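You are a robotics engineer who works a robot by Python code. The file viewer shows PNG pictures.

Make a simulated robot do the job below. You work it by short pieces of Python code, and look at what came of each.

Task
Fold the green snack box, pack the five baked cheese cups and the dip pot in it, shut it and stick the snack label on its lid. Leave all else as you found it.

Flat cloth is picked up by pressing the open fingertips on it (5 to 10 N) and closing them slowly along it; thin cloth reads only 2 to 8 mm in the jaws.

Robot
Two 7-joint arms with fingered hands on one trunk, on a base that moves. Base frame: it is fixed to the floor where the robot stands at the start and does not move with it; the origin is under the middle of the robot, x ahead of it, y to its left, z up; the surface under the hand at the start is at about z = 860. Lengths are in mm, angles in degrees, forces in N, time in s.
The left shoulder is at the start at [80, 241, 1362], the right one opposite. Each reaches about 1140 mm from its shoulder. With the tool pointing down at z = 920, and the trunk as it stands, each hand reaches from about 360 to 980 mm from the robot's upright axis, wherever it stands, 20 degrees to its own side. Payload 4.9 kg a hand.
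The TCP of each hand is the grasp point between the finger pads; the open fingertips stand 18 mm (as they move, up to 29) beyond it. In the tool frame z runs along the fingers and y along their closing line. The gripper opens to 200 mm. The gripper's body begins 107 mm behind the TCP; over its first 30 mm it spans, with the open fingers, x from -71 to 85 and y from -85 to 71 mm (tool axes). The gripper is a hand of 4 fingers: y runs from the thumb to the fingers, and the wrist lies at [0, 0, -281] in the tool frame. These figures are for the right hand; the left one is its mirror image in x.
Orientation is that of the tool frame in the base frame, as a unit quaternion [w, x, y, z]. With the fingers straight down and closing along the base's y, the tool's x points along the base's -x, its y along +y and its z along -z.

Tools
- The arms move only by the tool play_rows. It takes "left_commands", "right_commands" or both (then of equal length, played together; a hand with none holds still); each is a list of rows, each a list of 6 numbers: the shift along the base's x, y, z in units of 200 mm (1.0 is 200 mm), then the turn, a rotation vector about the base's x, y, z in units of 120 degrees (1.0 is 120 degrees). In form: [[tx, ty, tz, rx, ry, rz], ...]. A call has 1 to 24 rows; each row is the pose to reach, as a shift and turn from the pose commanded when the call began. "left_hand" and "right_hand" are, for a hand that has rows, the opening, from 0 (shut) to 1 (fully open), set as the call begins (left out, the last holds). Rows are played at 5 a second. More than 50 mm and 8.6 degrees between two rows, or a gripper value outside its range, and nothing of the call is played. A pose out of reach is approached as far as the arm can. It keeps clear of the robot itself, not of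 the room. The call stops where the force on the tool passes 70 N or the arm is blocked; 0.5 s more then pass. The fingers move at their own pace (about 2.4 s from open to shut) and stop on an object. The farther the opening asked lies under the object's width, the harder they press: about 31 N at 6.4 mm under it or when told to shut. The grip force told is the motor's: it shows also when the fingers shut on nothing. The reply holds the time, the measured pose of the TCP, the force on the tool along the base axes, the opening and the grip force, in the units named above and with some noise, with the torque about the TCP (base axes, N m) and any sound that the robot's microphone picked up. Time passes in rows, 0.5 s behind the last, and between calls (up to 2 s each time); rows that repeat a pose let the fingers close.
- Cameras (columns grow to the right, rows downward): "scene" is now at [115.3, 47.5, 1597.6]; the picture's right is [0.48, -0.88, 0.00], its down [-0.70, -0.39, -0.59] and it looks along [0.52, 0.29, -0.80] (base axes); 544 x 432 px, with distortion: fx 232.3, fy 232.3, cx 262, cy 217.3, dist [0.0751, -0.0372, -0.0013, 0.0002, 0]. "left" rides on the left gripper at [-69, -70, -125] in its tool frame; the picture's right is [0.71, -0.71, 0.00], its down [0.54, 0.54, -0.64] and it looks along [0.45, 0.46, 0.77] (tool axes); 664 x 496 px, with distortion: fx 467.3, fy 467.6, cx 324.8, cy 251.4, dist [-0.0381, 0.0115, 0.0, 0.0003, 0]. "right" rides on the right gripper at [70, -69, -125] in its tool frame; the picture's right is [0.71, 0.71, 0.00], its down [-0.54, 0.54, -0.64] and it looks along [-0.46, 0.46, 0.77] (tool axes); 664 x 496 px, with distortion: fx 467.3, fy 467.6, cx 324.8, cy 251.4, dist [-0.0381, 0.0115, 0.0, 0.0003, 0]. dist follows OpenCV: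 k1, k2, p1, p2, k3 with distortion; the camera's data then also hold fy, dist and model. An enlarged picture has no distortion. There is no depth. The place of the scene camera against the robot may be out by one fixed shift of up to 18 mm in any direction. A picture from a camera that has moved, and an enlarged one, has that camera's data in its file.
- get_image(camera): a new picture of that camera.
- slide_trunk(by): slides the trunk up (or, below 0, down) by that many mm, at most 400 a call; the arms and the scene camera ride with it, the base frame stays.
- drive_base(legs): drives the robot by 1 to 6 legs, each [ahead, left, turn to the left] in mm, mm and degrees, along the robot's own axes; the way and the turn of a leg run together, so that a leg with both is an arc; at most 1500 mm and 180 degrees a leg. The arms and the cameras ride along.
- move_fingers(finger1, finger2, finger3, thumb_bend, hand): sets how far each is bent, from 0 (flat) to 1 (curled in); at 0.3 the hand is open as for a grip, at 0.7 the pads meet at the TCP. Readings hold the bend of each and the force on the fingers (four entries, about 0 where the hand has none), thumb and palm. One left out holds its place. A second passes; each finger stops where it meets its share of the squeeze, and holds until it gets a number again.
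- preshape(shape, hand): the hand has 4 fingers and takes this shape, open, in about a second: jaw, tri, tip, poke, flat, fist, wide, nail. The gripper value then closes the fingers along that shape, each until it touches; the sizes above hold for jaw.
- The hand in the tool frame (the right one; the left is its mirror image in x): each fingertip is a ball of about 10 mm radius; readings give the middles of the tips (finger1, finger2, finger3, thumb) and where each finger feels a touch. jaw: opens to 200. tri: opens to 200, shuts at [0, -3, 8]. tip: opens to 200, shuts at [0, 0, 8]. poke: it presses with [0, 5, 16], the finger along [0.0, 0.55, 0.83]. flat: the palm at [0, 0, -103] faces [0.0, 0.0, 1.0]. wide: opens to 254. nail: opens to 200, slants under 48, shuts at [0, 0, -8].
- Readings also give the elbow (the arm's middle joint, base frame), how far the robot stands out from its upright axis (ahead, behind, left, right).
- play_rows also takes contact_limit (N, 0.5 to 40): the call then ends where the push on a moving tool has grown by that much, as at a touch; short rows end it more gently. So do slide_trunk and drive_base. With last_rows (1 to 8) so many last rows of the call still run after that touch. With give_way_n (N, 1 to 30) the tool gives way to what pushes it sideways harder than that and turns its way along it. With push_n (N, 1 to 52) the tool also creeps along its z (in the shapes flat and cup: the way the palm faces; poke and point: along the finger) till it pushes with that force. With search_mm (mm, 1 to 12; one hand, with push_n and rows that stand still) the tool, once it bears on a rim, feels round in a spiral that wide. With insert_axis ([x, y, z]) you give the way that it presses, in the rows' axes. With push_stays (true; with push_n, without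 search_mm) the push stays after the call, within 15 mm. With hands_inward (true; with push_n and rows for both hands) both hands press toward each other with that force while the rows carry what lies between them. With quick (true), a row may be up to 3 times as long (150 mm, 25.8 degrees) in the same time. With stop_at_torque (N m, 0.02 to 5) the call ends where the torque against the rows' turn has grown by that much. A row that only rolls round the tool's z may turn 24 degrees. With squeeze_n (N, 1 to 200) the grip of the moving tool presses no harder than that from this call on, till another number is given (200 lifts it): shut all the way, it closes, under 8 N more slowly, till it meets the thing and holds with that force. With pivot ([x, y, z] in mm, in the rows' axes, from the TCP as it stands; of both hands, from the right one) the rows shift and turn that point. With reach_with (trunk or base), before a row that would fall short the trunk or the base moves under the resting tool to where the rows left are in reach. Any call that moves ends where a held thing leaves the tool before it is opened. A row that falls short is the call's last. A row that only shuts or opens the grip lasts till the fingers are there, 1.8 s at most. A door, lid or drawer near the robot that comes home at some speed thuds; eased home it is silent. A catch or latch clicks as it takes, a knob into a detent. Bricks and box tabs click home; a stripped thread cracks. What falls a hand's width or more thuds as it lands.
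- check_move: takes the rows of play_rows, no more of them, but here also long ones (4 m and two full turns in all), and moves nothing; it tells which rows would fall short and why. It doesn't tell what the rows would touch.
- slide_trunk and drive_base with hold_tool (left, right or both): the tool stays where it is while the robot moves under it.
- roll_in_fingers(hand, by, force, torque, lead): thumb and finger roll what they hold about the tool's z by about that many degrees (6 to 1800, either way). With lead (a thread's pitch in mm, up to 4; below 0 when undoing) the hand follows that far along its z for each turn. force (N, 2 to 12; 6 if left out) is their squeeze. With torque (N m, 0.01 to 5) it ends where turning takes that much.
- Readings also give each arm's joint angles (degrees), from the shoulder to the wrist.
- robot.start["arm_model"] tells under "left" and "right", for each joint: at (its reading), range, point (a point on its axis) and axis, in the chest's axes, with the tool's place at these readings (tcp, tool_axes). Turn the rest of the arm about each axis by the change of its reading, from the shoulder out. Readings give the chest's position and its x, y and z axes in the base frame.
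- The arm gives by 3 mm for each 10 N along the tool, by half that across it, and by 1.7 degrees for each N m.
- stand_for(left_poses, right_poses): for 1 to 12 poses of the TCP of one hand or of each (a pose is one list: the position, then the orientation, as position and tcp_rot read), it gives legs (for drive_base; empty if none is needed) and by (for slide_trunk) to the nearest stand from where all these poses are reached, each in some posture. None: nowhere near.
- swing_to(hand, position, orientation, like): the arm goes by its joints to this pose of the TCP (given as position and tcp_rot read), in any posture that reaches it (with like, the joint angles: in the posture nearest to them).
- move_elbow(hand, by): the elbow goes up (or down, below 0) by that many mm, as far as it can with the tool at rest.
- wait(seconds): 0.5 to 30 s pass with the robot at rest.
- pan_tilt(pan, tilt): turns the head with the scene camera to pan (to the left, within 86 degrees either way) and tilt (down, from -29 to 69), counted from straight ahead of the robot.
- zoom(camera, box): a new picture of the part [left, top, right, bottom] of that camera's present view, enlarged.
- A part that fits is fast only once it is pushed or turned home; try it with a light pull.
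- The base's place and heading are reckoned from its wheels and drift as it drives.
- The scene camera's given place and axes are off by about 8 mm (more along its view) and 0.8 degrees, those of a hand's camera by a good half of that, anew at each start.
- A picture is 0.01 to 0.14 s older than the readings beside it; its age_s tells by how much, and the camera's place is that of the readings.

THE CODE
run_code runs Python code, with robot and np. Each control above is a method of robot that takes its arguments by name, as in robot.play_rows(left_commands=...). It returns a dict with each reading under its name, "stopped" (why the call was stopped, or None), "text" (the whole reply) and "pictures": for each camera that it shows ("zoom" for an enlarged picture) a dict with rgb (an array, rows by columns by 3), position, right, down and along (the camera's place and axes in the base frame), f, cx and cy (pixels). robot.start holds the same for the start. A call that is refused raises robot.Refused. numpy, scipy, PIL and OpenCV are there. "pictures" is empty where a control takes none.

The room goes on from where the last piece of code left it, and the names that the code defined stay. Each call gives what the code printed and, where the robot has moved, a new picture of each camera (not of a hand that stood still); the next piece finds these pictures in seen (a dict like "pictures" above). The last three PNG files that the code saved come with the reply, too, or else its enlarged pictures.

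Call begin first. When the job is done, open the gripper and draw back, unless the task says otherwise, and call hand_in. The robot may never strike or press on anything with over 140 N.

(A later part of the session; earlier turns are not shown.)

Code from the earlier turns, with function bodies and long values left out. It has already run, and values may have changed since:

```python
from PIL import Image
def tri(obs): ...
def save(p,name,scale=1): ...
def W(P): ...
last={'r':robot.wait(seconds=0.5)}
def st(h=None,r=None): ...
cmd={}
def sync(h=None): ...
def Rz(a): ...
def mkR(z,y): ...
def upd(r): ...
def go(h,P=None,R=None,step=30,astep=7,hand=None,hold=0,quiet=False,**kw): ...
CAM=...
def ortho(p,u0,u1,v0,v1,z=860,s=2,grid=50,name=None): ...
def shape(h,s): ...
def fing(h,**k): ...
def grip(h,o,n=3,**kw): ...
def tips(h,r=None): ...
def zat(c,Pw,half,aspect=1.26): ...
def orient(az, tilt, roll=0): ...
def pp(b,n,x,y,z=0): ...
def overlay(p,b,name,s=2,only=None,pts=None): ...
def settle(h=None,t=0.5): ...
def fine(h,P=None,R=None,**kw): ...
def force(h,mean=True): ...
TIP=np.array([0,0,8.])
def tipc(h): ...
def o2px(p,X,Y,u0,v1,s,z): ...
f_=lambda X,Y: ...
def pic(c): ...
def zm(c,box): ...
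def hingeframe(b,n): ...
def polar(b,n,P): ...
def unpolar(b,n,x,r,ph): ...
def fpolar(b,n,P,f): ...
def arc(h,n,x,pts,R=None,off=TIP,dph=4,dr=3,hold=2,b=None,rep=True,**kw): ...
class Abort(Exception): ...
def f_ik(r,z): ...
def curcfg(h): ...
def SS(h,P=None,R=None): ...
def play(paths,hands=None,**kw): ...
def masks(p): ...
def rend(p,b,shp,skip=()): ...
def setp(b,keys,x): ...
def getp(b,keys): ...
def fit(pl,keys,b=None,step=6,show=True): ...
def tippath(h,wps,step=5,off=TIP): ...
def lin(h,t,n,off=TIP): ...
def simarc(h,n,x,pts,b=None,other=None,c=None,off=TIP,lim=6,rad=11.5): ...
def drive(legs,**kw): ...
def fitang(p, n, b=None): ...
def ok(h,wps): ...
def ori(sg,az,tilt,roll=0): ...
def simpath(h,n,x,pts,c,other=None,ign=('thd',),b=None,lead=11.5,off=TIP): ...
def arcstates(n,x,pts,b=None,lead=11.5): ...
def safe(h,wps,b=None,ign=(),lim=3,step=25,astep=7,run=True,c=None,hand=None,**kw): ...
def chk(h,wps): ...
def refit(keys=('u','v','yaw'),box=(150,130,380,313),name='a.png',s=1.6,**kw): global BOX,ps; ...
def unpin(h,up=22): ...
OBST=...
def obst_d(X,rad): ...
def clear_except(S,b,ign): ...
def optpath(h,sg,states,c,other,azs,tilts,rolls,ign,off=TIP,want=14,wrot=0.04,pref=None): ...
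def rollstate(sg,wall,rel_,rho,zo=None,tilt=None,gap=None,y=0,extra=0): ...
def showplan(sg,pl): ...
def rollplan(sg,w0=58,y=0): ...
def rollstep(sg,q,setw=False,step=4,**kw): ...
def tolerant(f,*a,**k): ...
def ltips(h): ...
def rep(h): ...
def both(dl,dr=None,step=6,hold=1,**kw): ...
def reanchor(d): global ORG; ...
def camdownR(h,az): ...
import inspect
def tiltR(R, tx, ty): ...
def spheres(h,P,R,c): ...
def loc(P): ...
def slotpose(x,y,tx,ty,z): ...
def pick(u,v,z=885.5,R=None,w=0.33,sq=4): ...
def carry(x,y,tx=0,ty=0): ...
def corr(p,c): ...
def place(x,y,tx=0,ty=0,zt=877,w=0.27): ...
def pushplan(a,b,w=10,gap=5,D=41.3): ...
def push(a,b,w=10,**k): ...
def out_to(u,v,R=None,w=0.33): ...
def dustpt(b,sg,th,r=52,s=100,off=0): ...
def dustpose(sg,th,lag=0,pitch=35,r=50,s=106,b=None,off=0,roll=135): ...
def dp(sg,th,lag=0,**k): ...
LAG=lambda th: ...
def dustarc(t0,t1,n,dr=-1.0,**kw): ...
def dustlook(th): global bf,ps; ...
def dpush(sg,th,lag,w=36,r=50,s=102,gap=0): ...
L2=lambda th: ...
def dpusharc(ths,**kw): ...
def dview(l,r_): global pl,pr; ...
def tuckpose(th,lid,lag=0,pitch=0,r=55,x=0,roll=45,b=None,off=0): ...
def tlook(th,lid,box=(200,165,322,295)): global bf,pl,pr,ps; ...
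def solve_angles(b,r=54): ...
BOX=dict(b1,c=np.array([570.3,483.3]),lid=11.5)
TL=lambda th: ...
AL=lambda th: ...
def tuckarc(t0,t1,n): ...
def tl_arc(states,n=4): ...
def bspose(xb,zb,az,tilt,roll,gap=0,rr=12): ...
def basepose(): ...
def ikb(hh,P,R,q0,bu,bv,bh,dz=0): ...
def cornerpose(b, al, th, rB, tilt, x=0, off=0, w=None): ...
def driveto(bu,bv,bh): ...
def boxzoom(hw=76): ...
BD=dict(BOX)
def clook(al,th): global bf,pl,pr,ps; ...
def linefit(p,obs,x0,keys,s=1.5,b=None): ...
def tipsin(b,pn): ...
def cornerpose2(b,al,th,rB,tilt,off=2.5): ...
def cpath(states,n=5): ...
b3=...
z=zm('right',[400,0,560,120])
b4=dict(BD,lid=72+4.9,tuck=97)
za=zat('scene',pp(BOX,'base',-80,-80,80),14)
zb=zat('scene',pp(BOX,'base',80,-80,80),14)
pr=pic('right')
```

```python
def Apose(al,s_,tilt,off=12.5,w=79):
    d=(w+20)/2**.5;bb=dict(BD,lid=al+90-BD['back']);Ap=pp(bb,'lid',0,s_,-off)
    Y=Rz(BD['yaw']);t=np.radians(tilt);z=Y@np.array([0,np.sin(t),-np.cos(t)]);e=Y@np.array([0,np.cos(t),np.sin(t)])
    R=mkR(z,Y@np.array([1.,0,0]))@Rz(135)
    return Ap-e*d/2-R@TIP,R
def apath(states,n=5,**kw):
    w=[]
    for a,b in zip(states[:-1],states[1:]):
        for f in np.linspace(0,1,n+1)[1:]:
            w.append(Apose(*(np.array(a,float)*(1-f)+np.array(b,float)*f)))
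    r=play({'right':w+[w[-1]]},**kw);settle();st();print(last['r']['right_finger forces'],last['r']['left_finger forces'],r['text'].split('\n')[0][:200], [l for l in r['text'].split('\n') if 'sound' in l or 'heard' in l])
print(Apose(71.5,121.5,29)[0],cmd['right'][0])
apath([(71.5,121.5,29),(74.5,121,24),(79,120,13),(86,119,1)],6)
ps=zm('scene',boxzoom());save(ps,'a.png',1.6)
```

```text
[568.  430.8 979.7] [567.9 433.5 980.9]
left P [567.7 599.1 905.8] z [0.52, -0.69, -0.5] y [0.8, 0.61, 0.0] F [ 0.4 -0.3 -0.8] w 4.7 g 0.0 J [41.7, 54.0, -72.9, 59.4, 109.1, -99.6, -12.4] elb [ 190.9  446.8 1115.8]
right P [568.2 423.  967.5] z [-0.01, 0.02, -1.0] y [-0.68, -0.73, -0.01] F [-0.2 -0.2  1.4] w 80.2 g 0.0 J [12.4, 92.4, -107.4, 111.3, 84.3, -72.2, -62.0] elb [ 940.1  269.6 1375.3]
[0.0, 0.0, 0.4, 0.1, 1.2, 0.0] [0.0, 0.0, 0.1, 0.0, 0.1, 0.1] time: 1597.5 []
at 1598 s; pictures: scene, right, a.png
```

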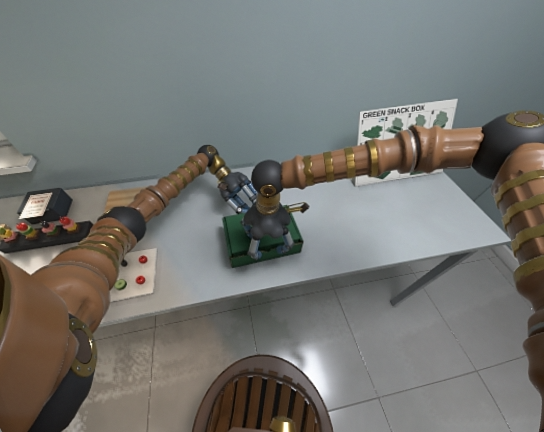

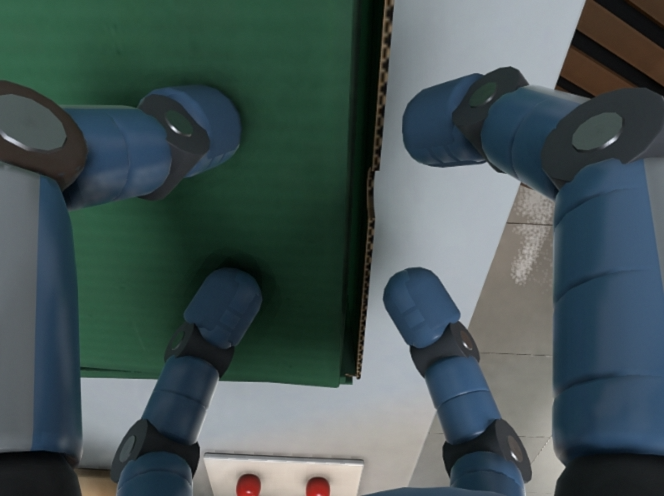

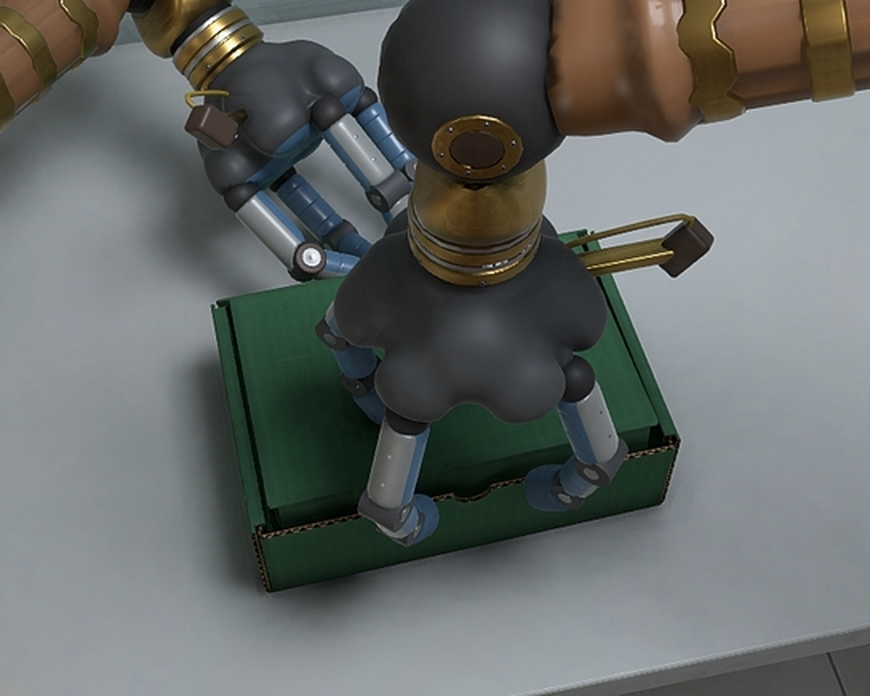

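```python
h='right'
apath([(86,119,1),(88.5,119,-4)],3)
r=go(h,cmd[h][0]+[0,0,-12],step=1.5,contact_limit=5,quiet=True);print(r['text'][:400]);settle();sync(h)
print([loc(t) for t in tips(h)],force(h),last['r']['right_finger forces'])
save(pic('right'),'b.png')
r=go(h,cmd[h][0]+[0,0,25],step=3,quiet=True);settle(t=1.0)
save(pic('right'),'c.png')
ps=zm('scene',boxzoom());save(ps,'a.png',1.6)
```

```text
left P [567.7 599.2 905.7] z [0.52, -0.69, -0.5] y [0.8, 0.61, 0.0] F [-0.4 -0.6  0.7] w 4.7 g 0.1 J [41.7, 54.0, -72.9, 59.5, 109.1, -99.6, -12.4] elb [ 191.3  445.3 1114.7]
right P [569.6 422.8 964.5] z [-0.0, -0.06, -1.0] y [-0.68, -0.73, 0.04] F [0.8 0.4 1.2] w 80.6 g 0.0 J [11.2, 91.4, -106.8, 107.0, 89.5, -74.6, -66.3] elb [ 926.8  273.1 1367.8]
[0.1, 0.0, 0.0, 0.0, 1.1, 0.1] [0.1, 0.0, 0.0, 0.0, 0.0, 0.0] time: 1599.0 []
  >> stopped in row 7 (right hand): the force on the tool changed by as much as was asked; the commanded pose now lies on the row's line, as far along as the tool got
time: 1601.5
left_position: [833.4, 1.0, 905.9]
left_tcp_rot: [0.325, 0.658, 0.563, -0.379]
left_wrist_force: [-0.2, -0.3, 0.5]
left_moment: [0.05, -0.03, 0.0]
left_grip_width: 4.7
left_gripper_force: 0.1
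left_shape: jaw
left_bend: [0.68, 0.68, 0.68, 0.69]
left_finger forces: [0.0, 0.0, 0.0, 0.0, 0.0, 0.1]
left_fingertips: [[-12.5, 0.2, 9.2], [-0.4, 13.2, 9.3], [13.0, 0.1, 8.8], [-0.1, -11.3, 7.7]
[array([  35.2, -101.2,   91.8]), array([ -35.5, -101.3,   91.9]), array([-35.4, -30.5,  87. ]), array([ 34.9, -30.3,  87.1])] [-0.   0.4  2.1] [0.0, 0.1, 0.6, 0.0, 2.1, 0.0]
at 1605 s; pictures: scene, right, b.png, c.png, a.png
```

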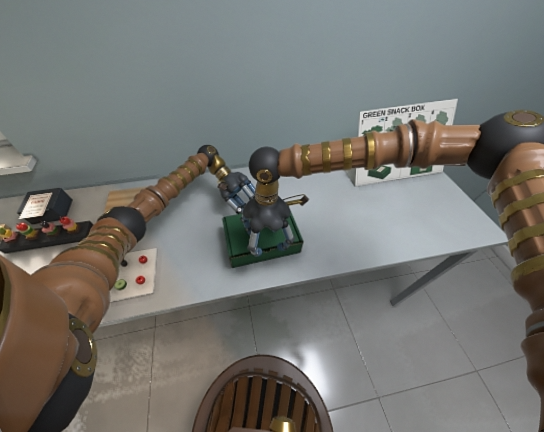

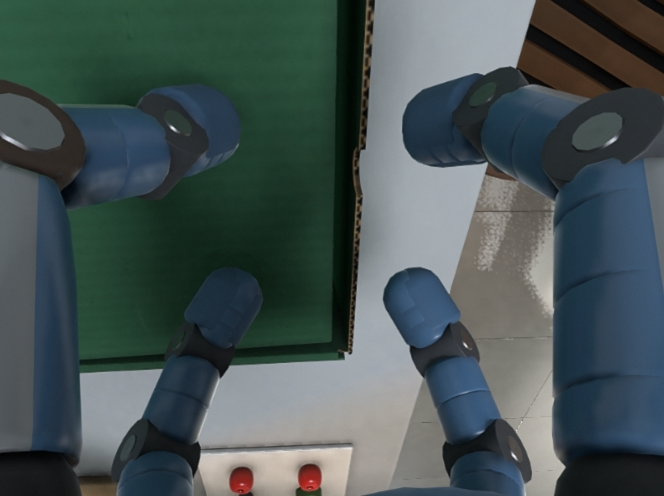

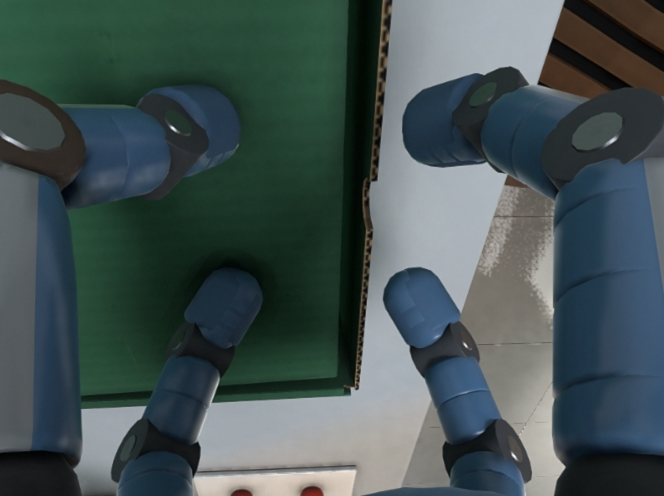

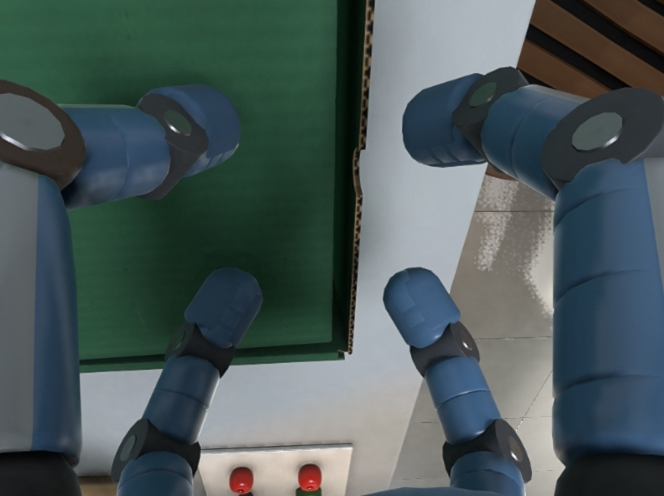

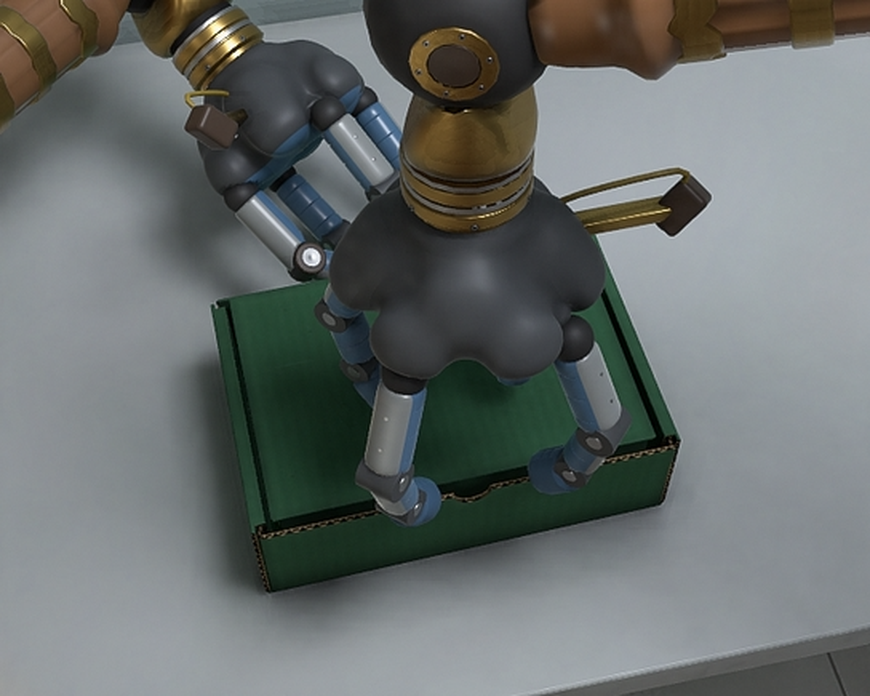

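```python
BOX=dict(BD,lid=95.5,tuck=85)
P,R=cmd['left'];go('left',P+[-10,30,0],step=10,quiet=True);go('left',P+[-30,50,140],step=25,quiet=True)
go('right',cmd['right'][0]+[0,0,40],step=20,quiet=True);go('right',[850,400,1080],step=30,quiet=True)
grip('right',1.0,n=8);settle()
refit(keys=('u','v','yaw'),box=boxzoom(60),s=2)
save(ps,'b.png',2)
```

```text
fit {'u': 565.8, 'v': 486.6, 'yaw': 2.7}
at 1616 s; pictures: scene, right, left, a.png, b.png
```

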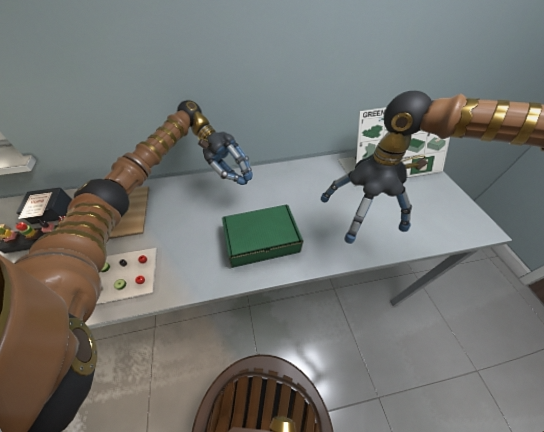

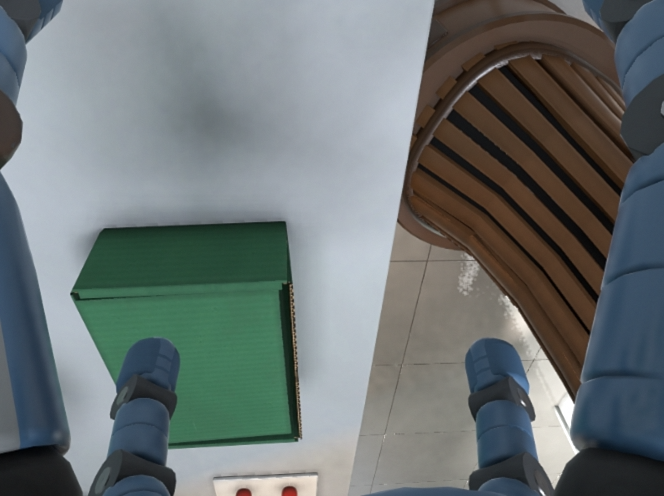

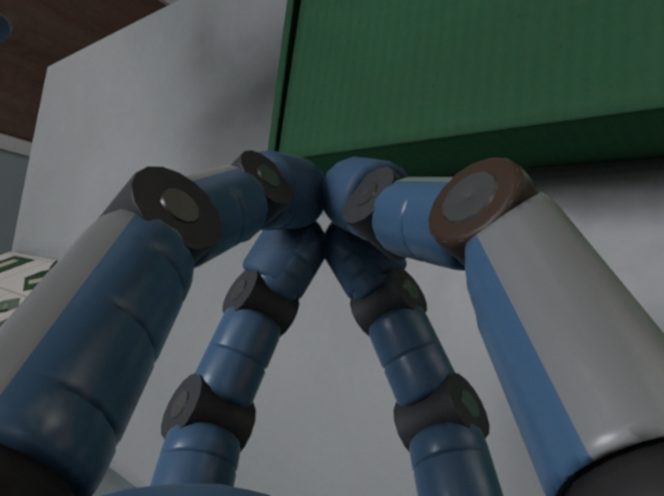

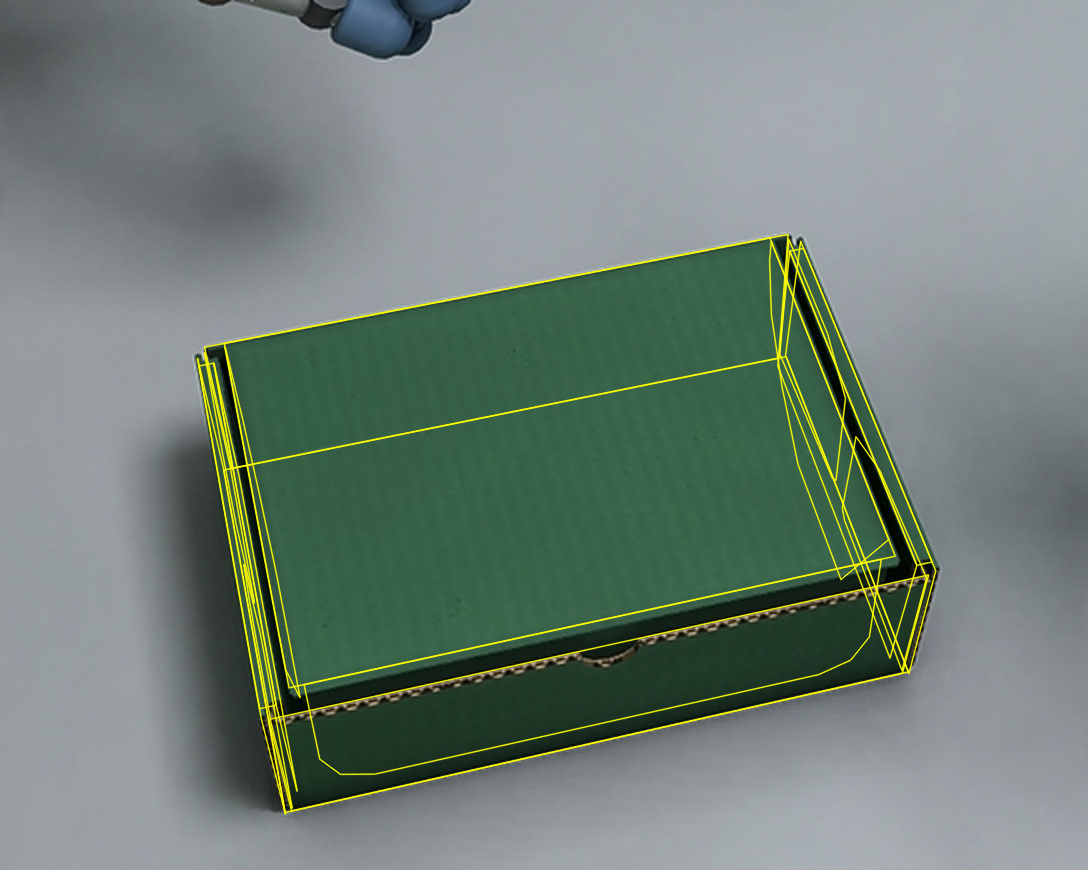

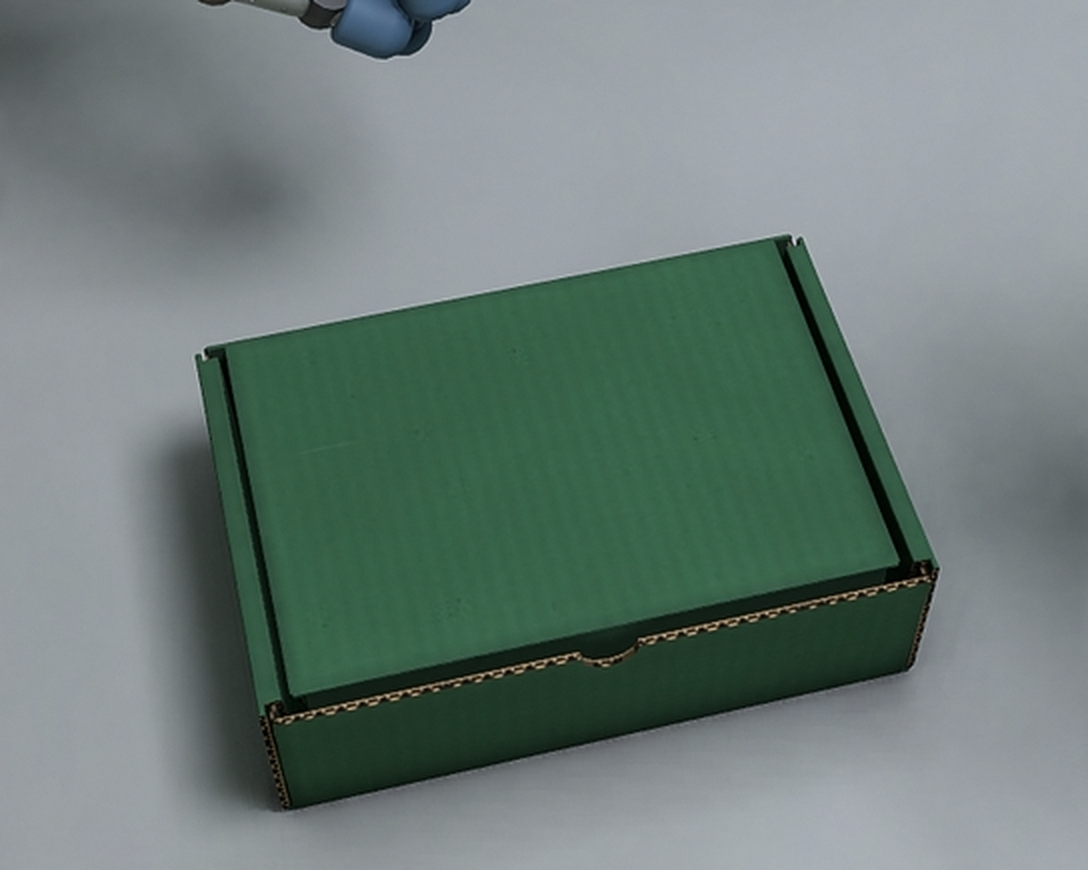

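```python
BOX['lid']=96.5;BOX['tuck']=83;BOXC=dict(BOX)
RV=orient(0,0,45);print(RV.round(2))
safe('left',[([430,600,1150],None),([330,520,1150],Rz(-20)@RV)],hand=1.0,step=30,lim=10)
go('right',[850,330,1130],step=30,quiet=True,hand=0.3)
driveto(60,-90,0)
r=upd(robot.pan_tilt(pan=12,tilt=48));st()
z=zat('scene',[-190,760,910],34);save(z,'a.png',2)
p=pic('scene');ortho(p,-450,300,300,930,z=868,s=1.4,grid=50,name='b.png');pass
```

```text
[[ 0.7  0.7  0. ]
 [ 0.7 -0.7  0. ]
 [ 0.   0.  -1. ]]
base [ 50.5 -92.2   0. ] 42.9
(array([ 50.4, -92.2,   0. ]), -1.1000000000000014)
left P [-302.1  422.1 1148.9] z [-0.0, 0.0, -1.0] y [0.75, -0.67, -0.0] F [0.6 0.1 0.8] w 199.4 g 0.0 J [76.9, 93.6, -83.3, 129.7, 96.8, -92.8, -77.7] elb [-610.6  143.  1406.8]
right P [ 251.1  451.5 1130.6] z [0.03, -0.06, -1.0] y [-0.33, -0.94, 0.05] F [ 0.5  1.  -0.1] w 59.2 g 0.0 J [51.5, 103.9, -93.4, 123.3, 102.6, -82.1, -91.4] elb [ 614.7  283.  1482.5]
at 1628 s; pictures: scene, right, left, a.png, b.png
```

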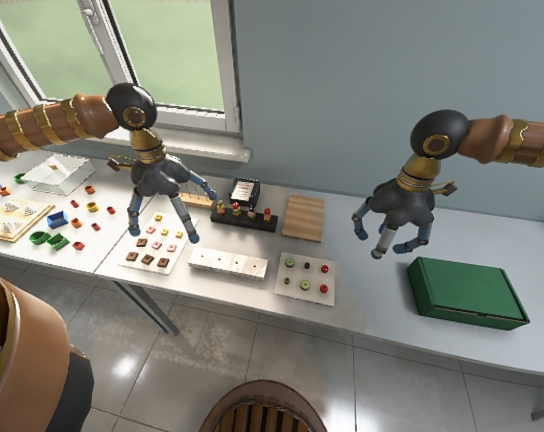

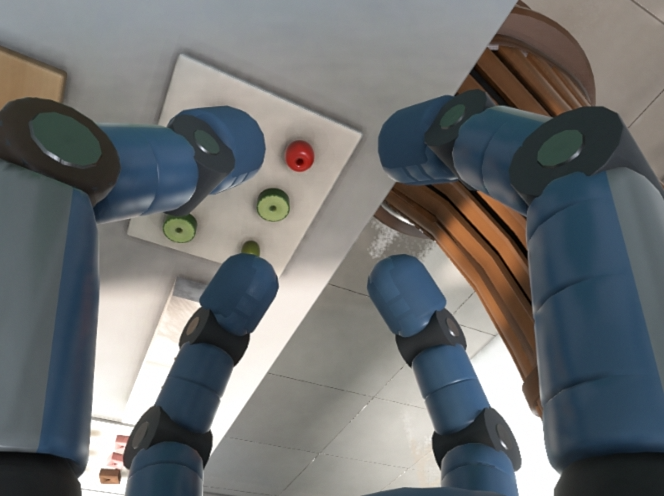

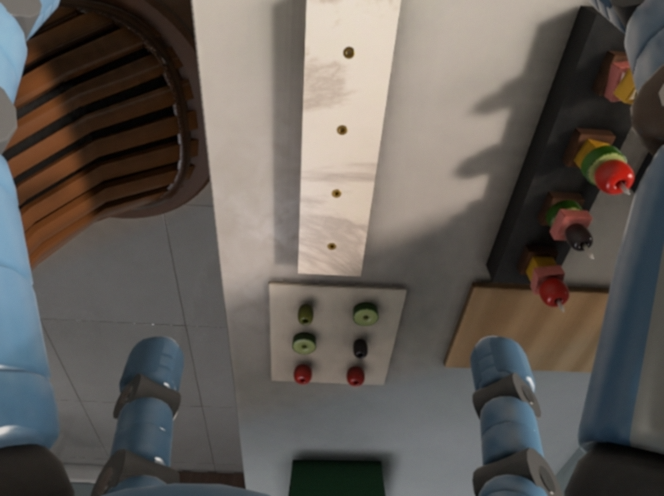

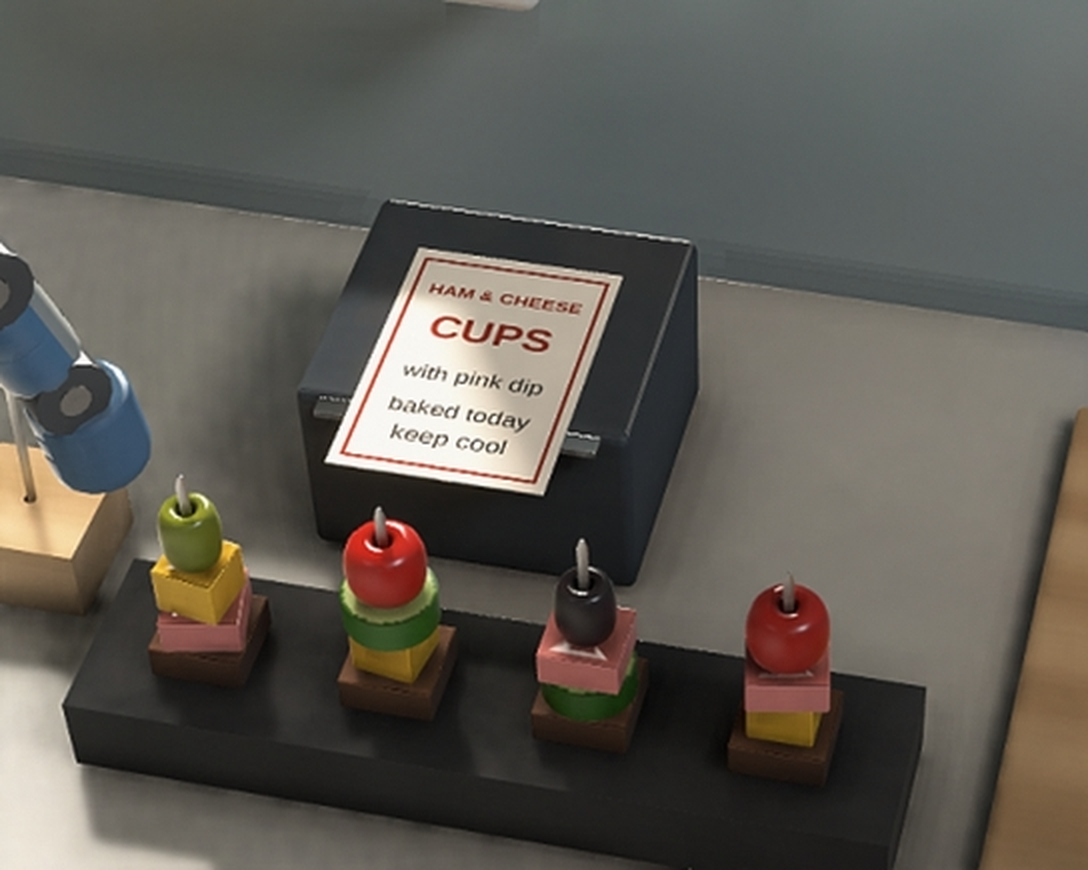

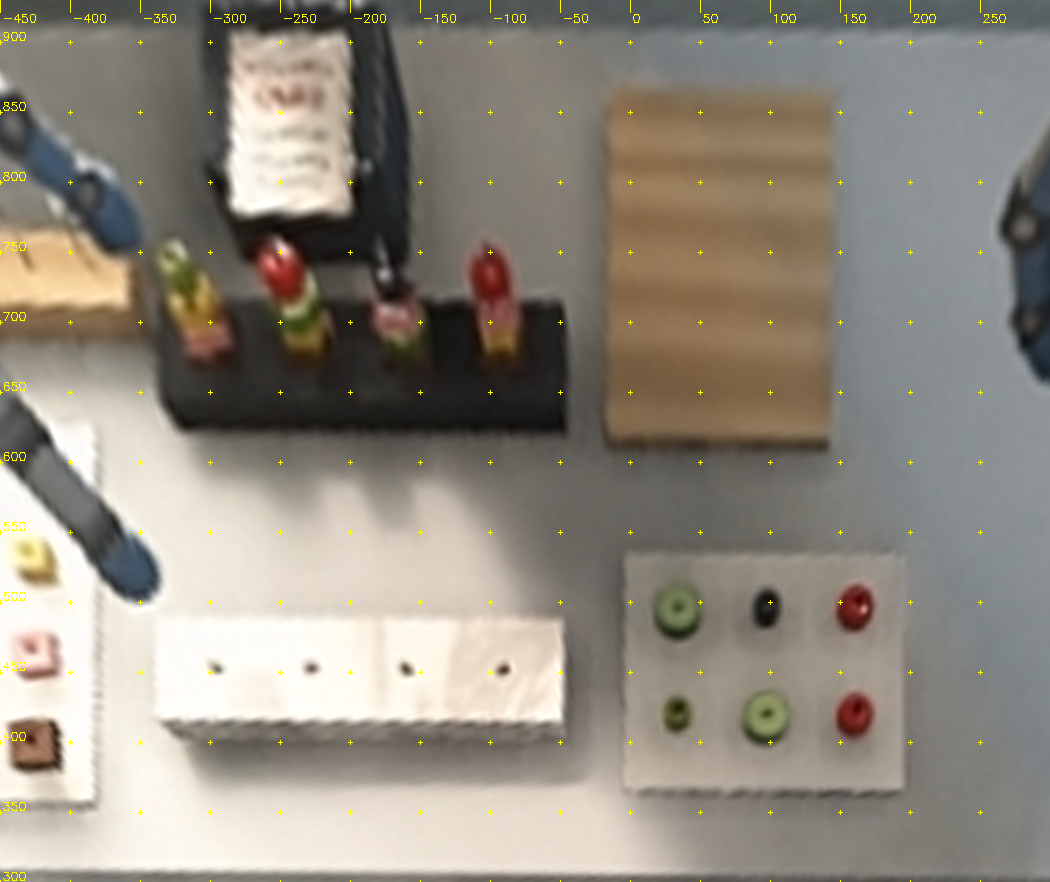

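```python
h='right'
OBST['skewers']=([-480,600,860],[-45,880,990])
OBST['sill']=([-1500,850,1000],[-270,930,1120])
RR=mkR([0,0,-1],[1,0,0])@Rz(135);print(RR@CAM[h][0])
go('left',[-380,350,1170],step=30,quiet=True)
safe(h,[([100,600,1130],RR),([-60,730,1075],RR)],hand=1.0,step=30,lim=10);fine(h)
lv=[pic('right')];save(lv[0],'a.png',1.5)
safe(h,[([-190,730,1075],RR)],step=30,lim=10);fine(h)
lv.append(pic('right'));save(lv[1],'b.png',1.5)
```

```text
[ 98.3  -0.7 125. ]
right P [ -59.7  731.6 1076.8] z [-0.0, 0.0, -1.0] y [-0.7, -0.71, 0.0] F [ 0.2 -0.2 -0.4] w 199.7 g 0.1 J [-3.2, 93.5, -100.1, 48.8, 99.3, -84.3, -85.1] elb [ 234.7  430.6 1394.7]
Traceback (most recent call last):
  File "code175", line 8, in <module>
    safe(h,[([-190,730,1075],RR)],step=30,lim=10);fine(h)
    ~~~~^^^^^^^^^^^^^^^^^^^^^^^^^^^^^^^^^^^^^^^^^
  File "code72", line 11, in safe
    ok(h,ww)
    ~~^^^^^^
  File "code58", line 6, in ok
    if not t.startswith('every'): raise Abort(t)
                                  ^^^^^^^^^^^^^^
Abort: right hand would fall short: row 3 (row 3: the arm is stretched; short by 44.0 mm and 0.0 degrees; no clear posture reaches the last pose from here; it does with the base 71.0 mm ahead and 71.0 to the left; it does with the tool turned by [30.0, 0.0, 0.0] degrees about the base axes; with reach_with the robot looks for a place from which the rows are in reach) (of 3 rows)
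at 1634 s; pictures: scene, right, left, a.png
```

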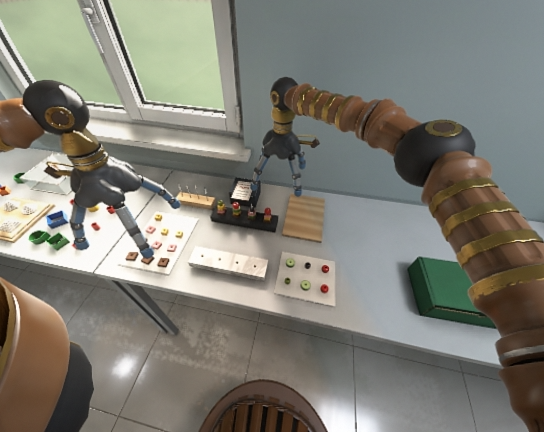

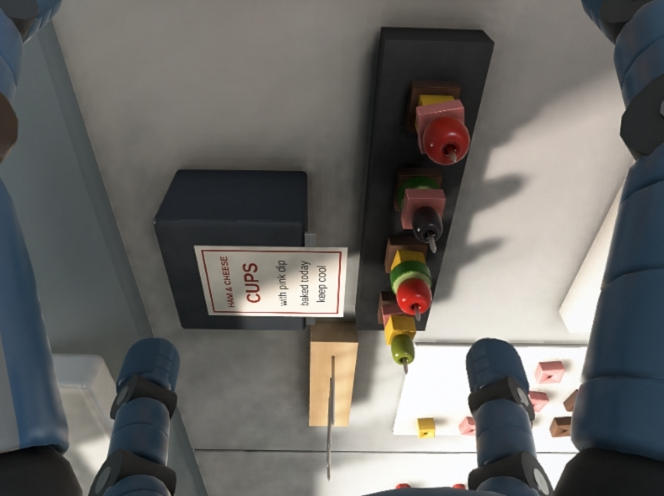

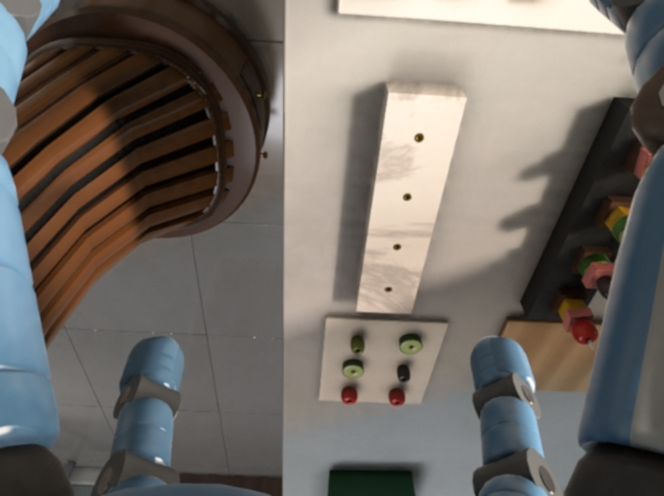

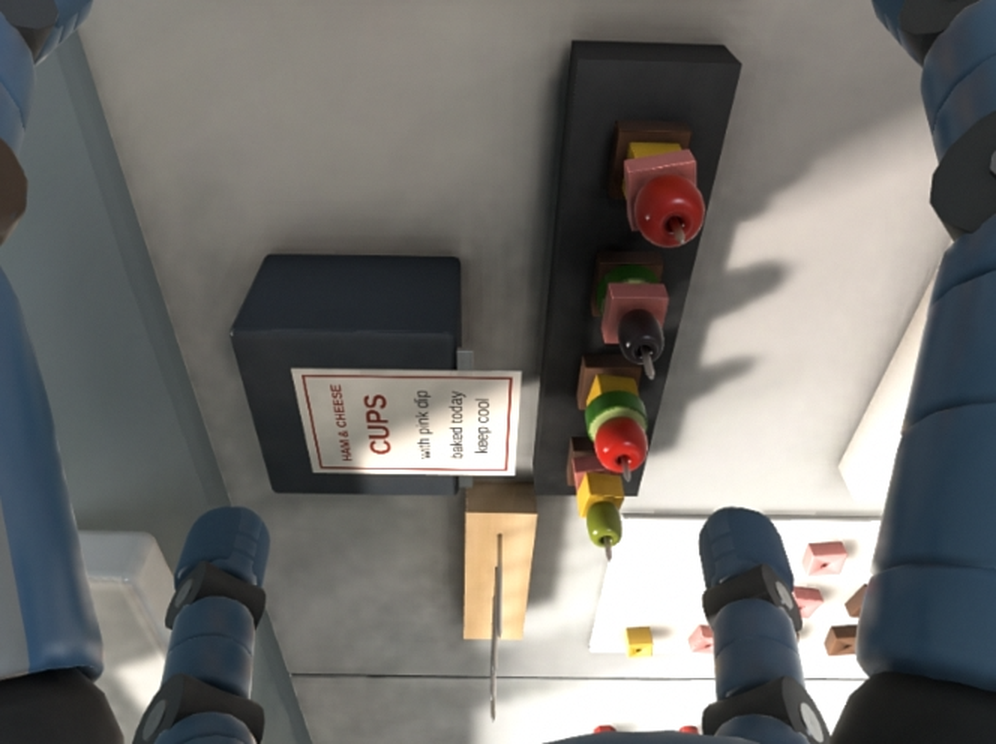

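```python
lz=[zat('right',[-215,750,930],105)];save(lz[0],'a.png',1.5)
safe(h,[([-120,600,1100],Rz(-50)@RR)],step=30,lim=10);fine(h)
lv.append(pic('right'));lz.append(zat('right',[-215,730,930],105));save(lz[1],'b.png',1.5)
```

```text
right P [-119.8  599.7 1100.8] z [-0.0, 0.01, -1.0] y [-1.0, 0.09, 0.0] F [1.1 0.4 0.6] w 199.7 g 0.1 J [0.0, 100.3, -102.5, 75.0, 103.0, -80.5, -13.3] elb [ 261.5  427.9 1442.6]
at 1637 s; pictures: scene, right, a.png, b.png
```

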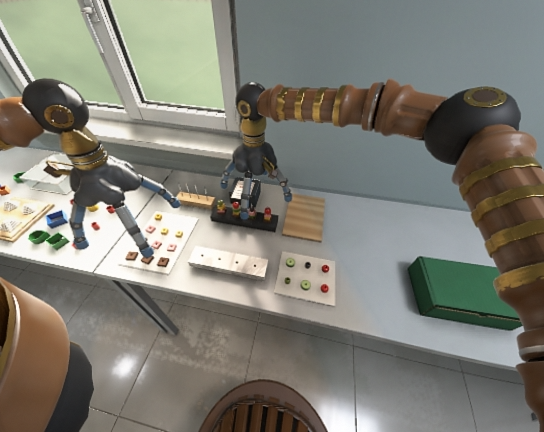

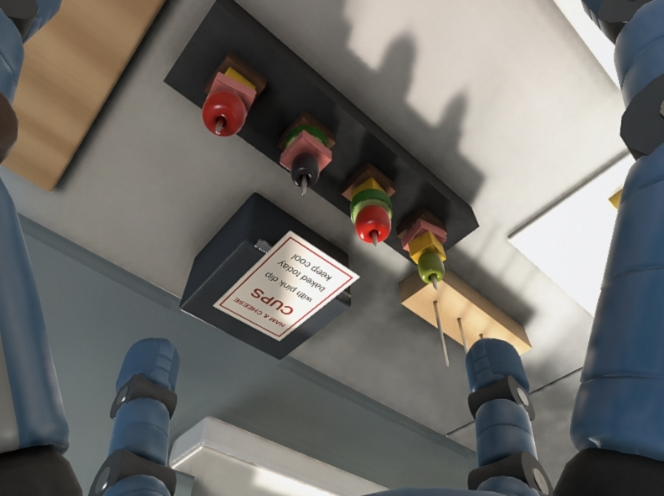

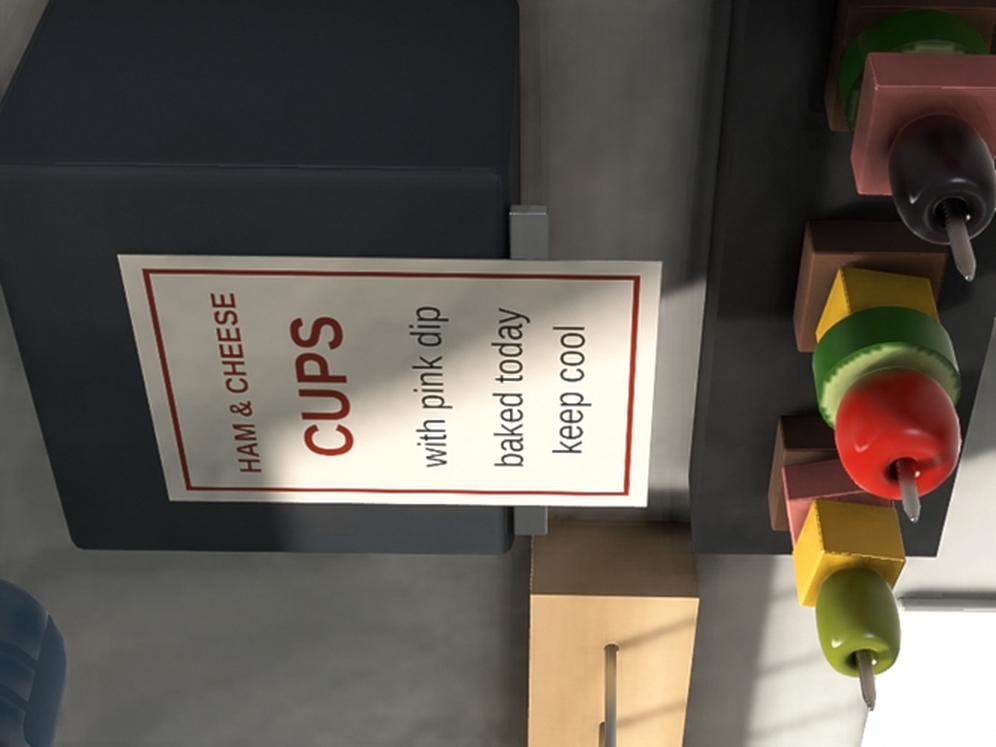

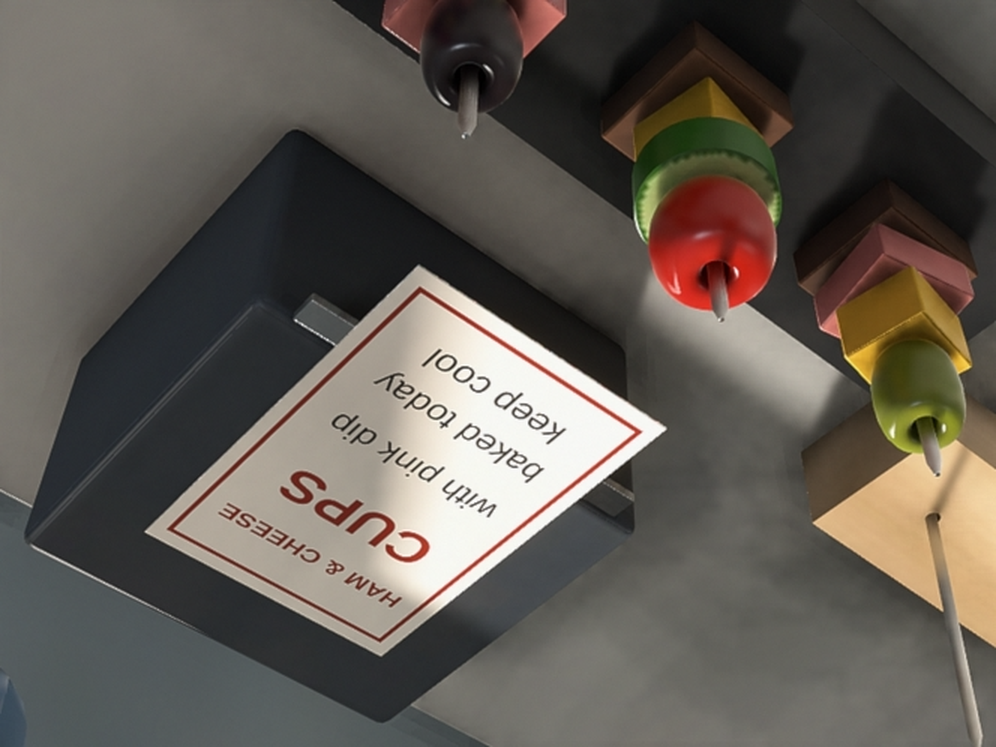

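```python
def t2(a,b,p=lz,s=1.5):
    X,res=tri([(p[0],(a[0]+.5)/s-.5,(a[1]+.5)/s-.5),(p[1],(b[0]+.5)/s-.5,(b[1]+.5)/s-.5)]);return W(X).round(1),res.round(1)
PTS={'lab FR':((662,262),(418,265)),'lab FL':((647,506),(667,428)),'lab BR':((118,254),(145,532)),'lab BL':((169,500),(381,657)),
'bar R front top':((548,213),(314,297)),'bar R back top':((511,213),(294,317)),'disp FR top':((510,170),(257,303)),'disp FL top':((511,550),(635,531)),'disp BL top':((74,547),(381,721)),
'olive tip':((970,279),(466,137)),'tomato tip':((915,521),(722,321)),'green tip':((872,710),(937,476))}
for k,(a,b) in PTS.items(): print(k,*t2(a,b))
print('red1 tip',*t2((455,161),(218,135),lv,1)); print('disp BR top',*t2((155,222),(180,307),lv,1));print('disp FR bottom',*t2((306,172),(254,193),lv,1))
print('skewer tip',*t2((330,479),(448,366),lv,1))
```

```text
lab FR [-179.5  714.9  932.9] [0.5 0.5]
lab FL [-256.   715.8  932.3] [0.2 0.2]
lab BR [-178.   828.5  933.4] [0.2 0.2]
lab BL [-254.2  829.8  933.1] [0. 0.]
bar R front top [-167.7  738.6  931.4] [0.6 0.6]
bar R back top [-167.5  746.2  931.7] [0.6 0.6]
disp FR top [-157.3  746.6  932.6] [0.6 0.6]
disp FL top [-275.7  749.1  930. ] [0.3 0.3]
disp BL top [-273.9  856.7  930.3] [0.5 0.5]
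olive tip [-152.4  661.3  970.2] [0.4 0.4]
tomato tip [-218.6  662.4  969.9] [0.2 0.2]
green tip [-284.6  663.6  969.9] [0.1 0.1]
red1 tip [-86.9 660.5 970.5] [0.4 0.4]
disp BR top [-157.4  853.3  931. ] [1.1 1.1]
disp FR bottom [-157.6  747.7  861.9] [0.2 0.2]
skewer tip [-351.6  716.5 1006. ] [21.4 21.4]
at 1637 s; pictures: none, as the robot has not moved
```

```python
safe(h,[([120,600,1130],RR)],step=30,lim=10)
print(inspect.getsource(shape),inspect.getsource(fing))
grip(h,0.5,n=6)
shape(h,'tip');grip(h,0.1,n=12,squeeze_n=8);settle()
r=last['r'];print(r['right_fingertips'],r['right_bend'],r['right_grip_width'])
z=zat('scene',cmd[h][0]+[0,0,60],50);save(z,'a.png',2)
```

```text
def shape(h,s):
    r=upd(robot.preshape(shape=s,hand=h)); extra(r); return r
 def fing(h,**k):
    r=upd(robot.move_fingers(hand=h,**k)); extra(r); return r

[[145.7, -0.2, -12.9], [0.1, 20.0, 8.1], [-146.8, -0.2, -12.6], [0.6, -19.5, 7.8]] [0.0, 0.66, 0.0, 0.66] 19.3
at 1650 s; pictures: scene, right, a.png
```

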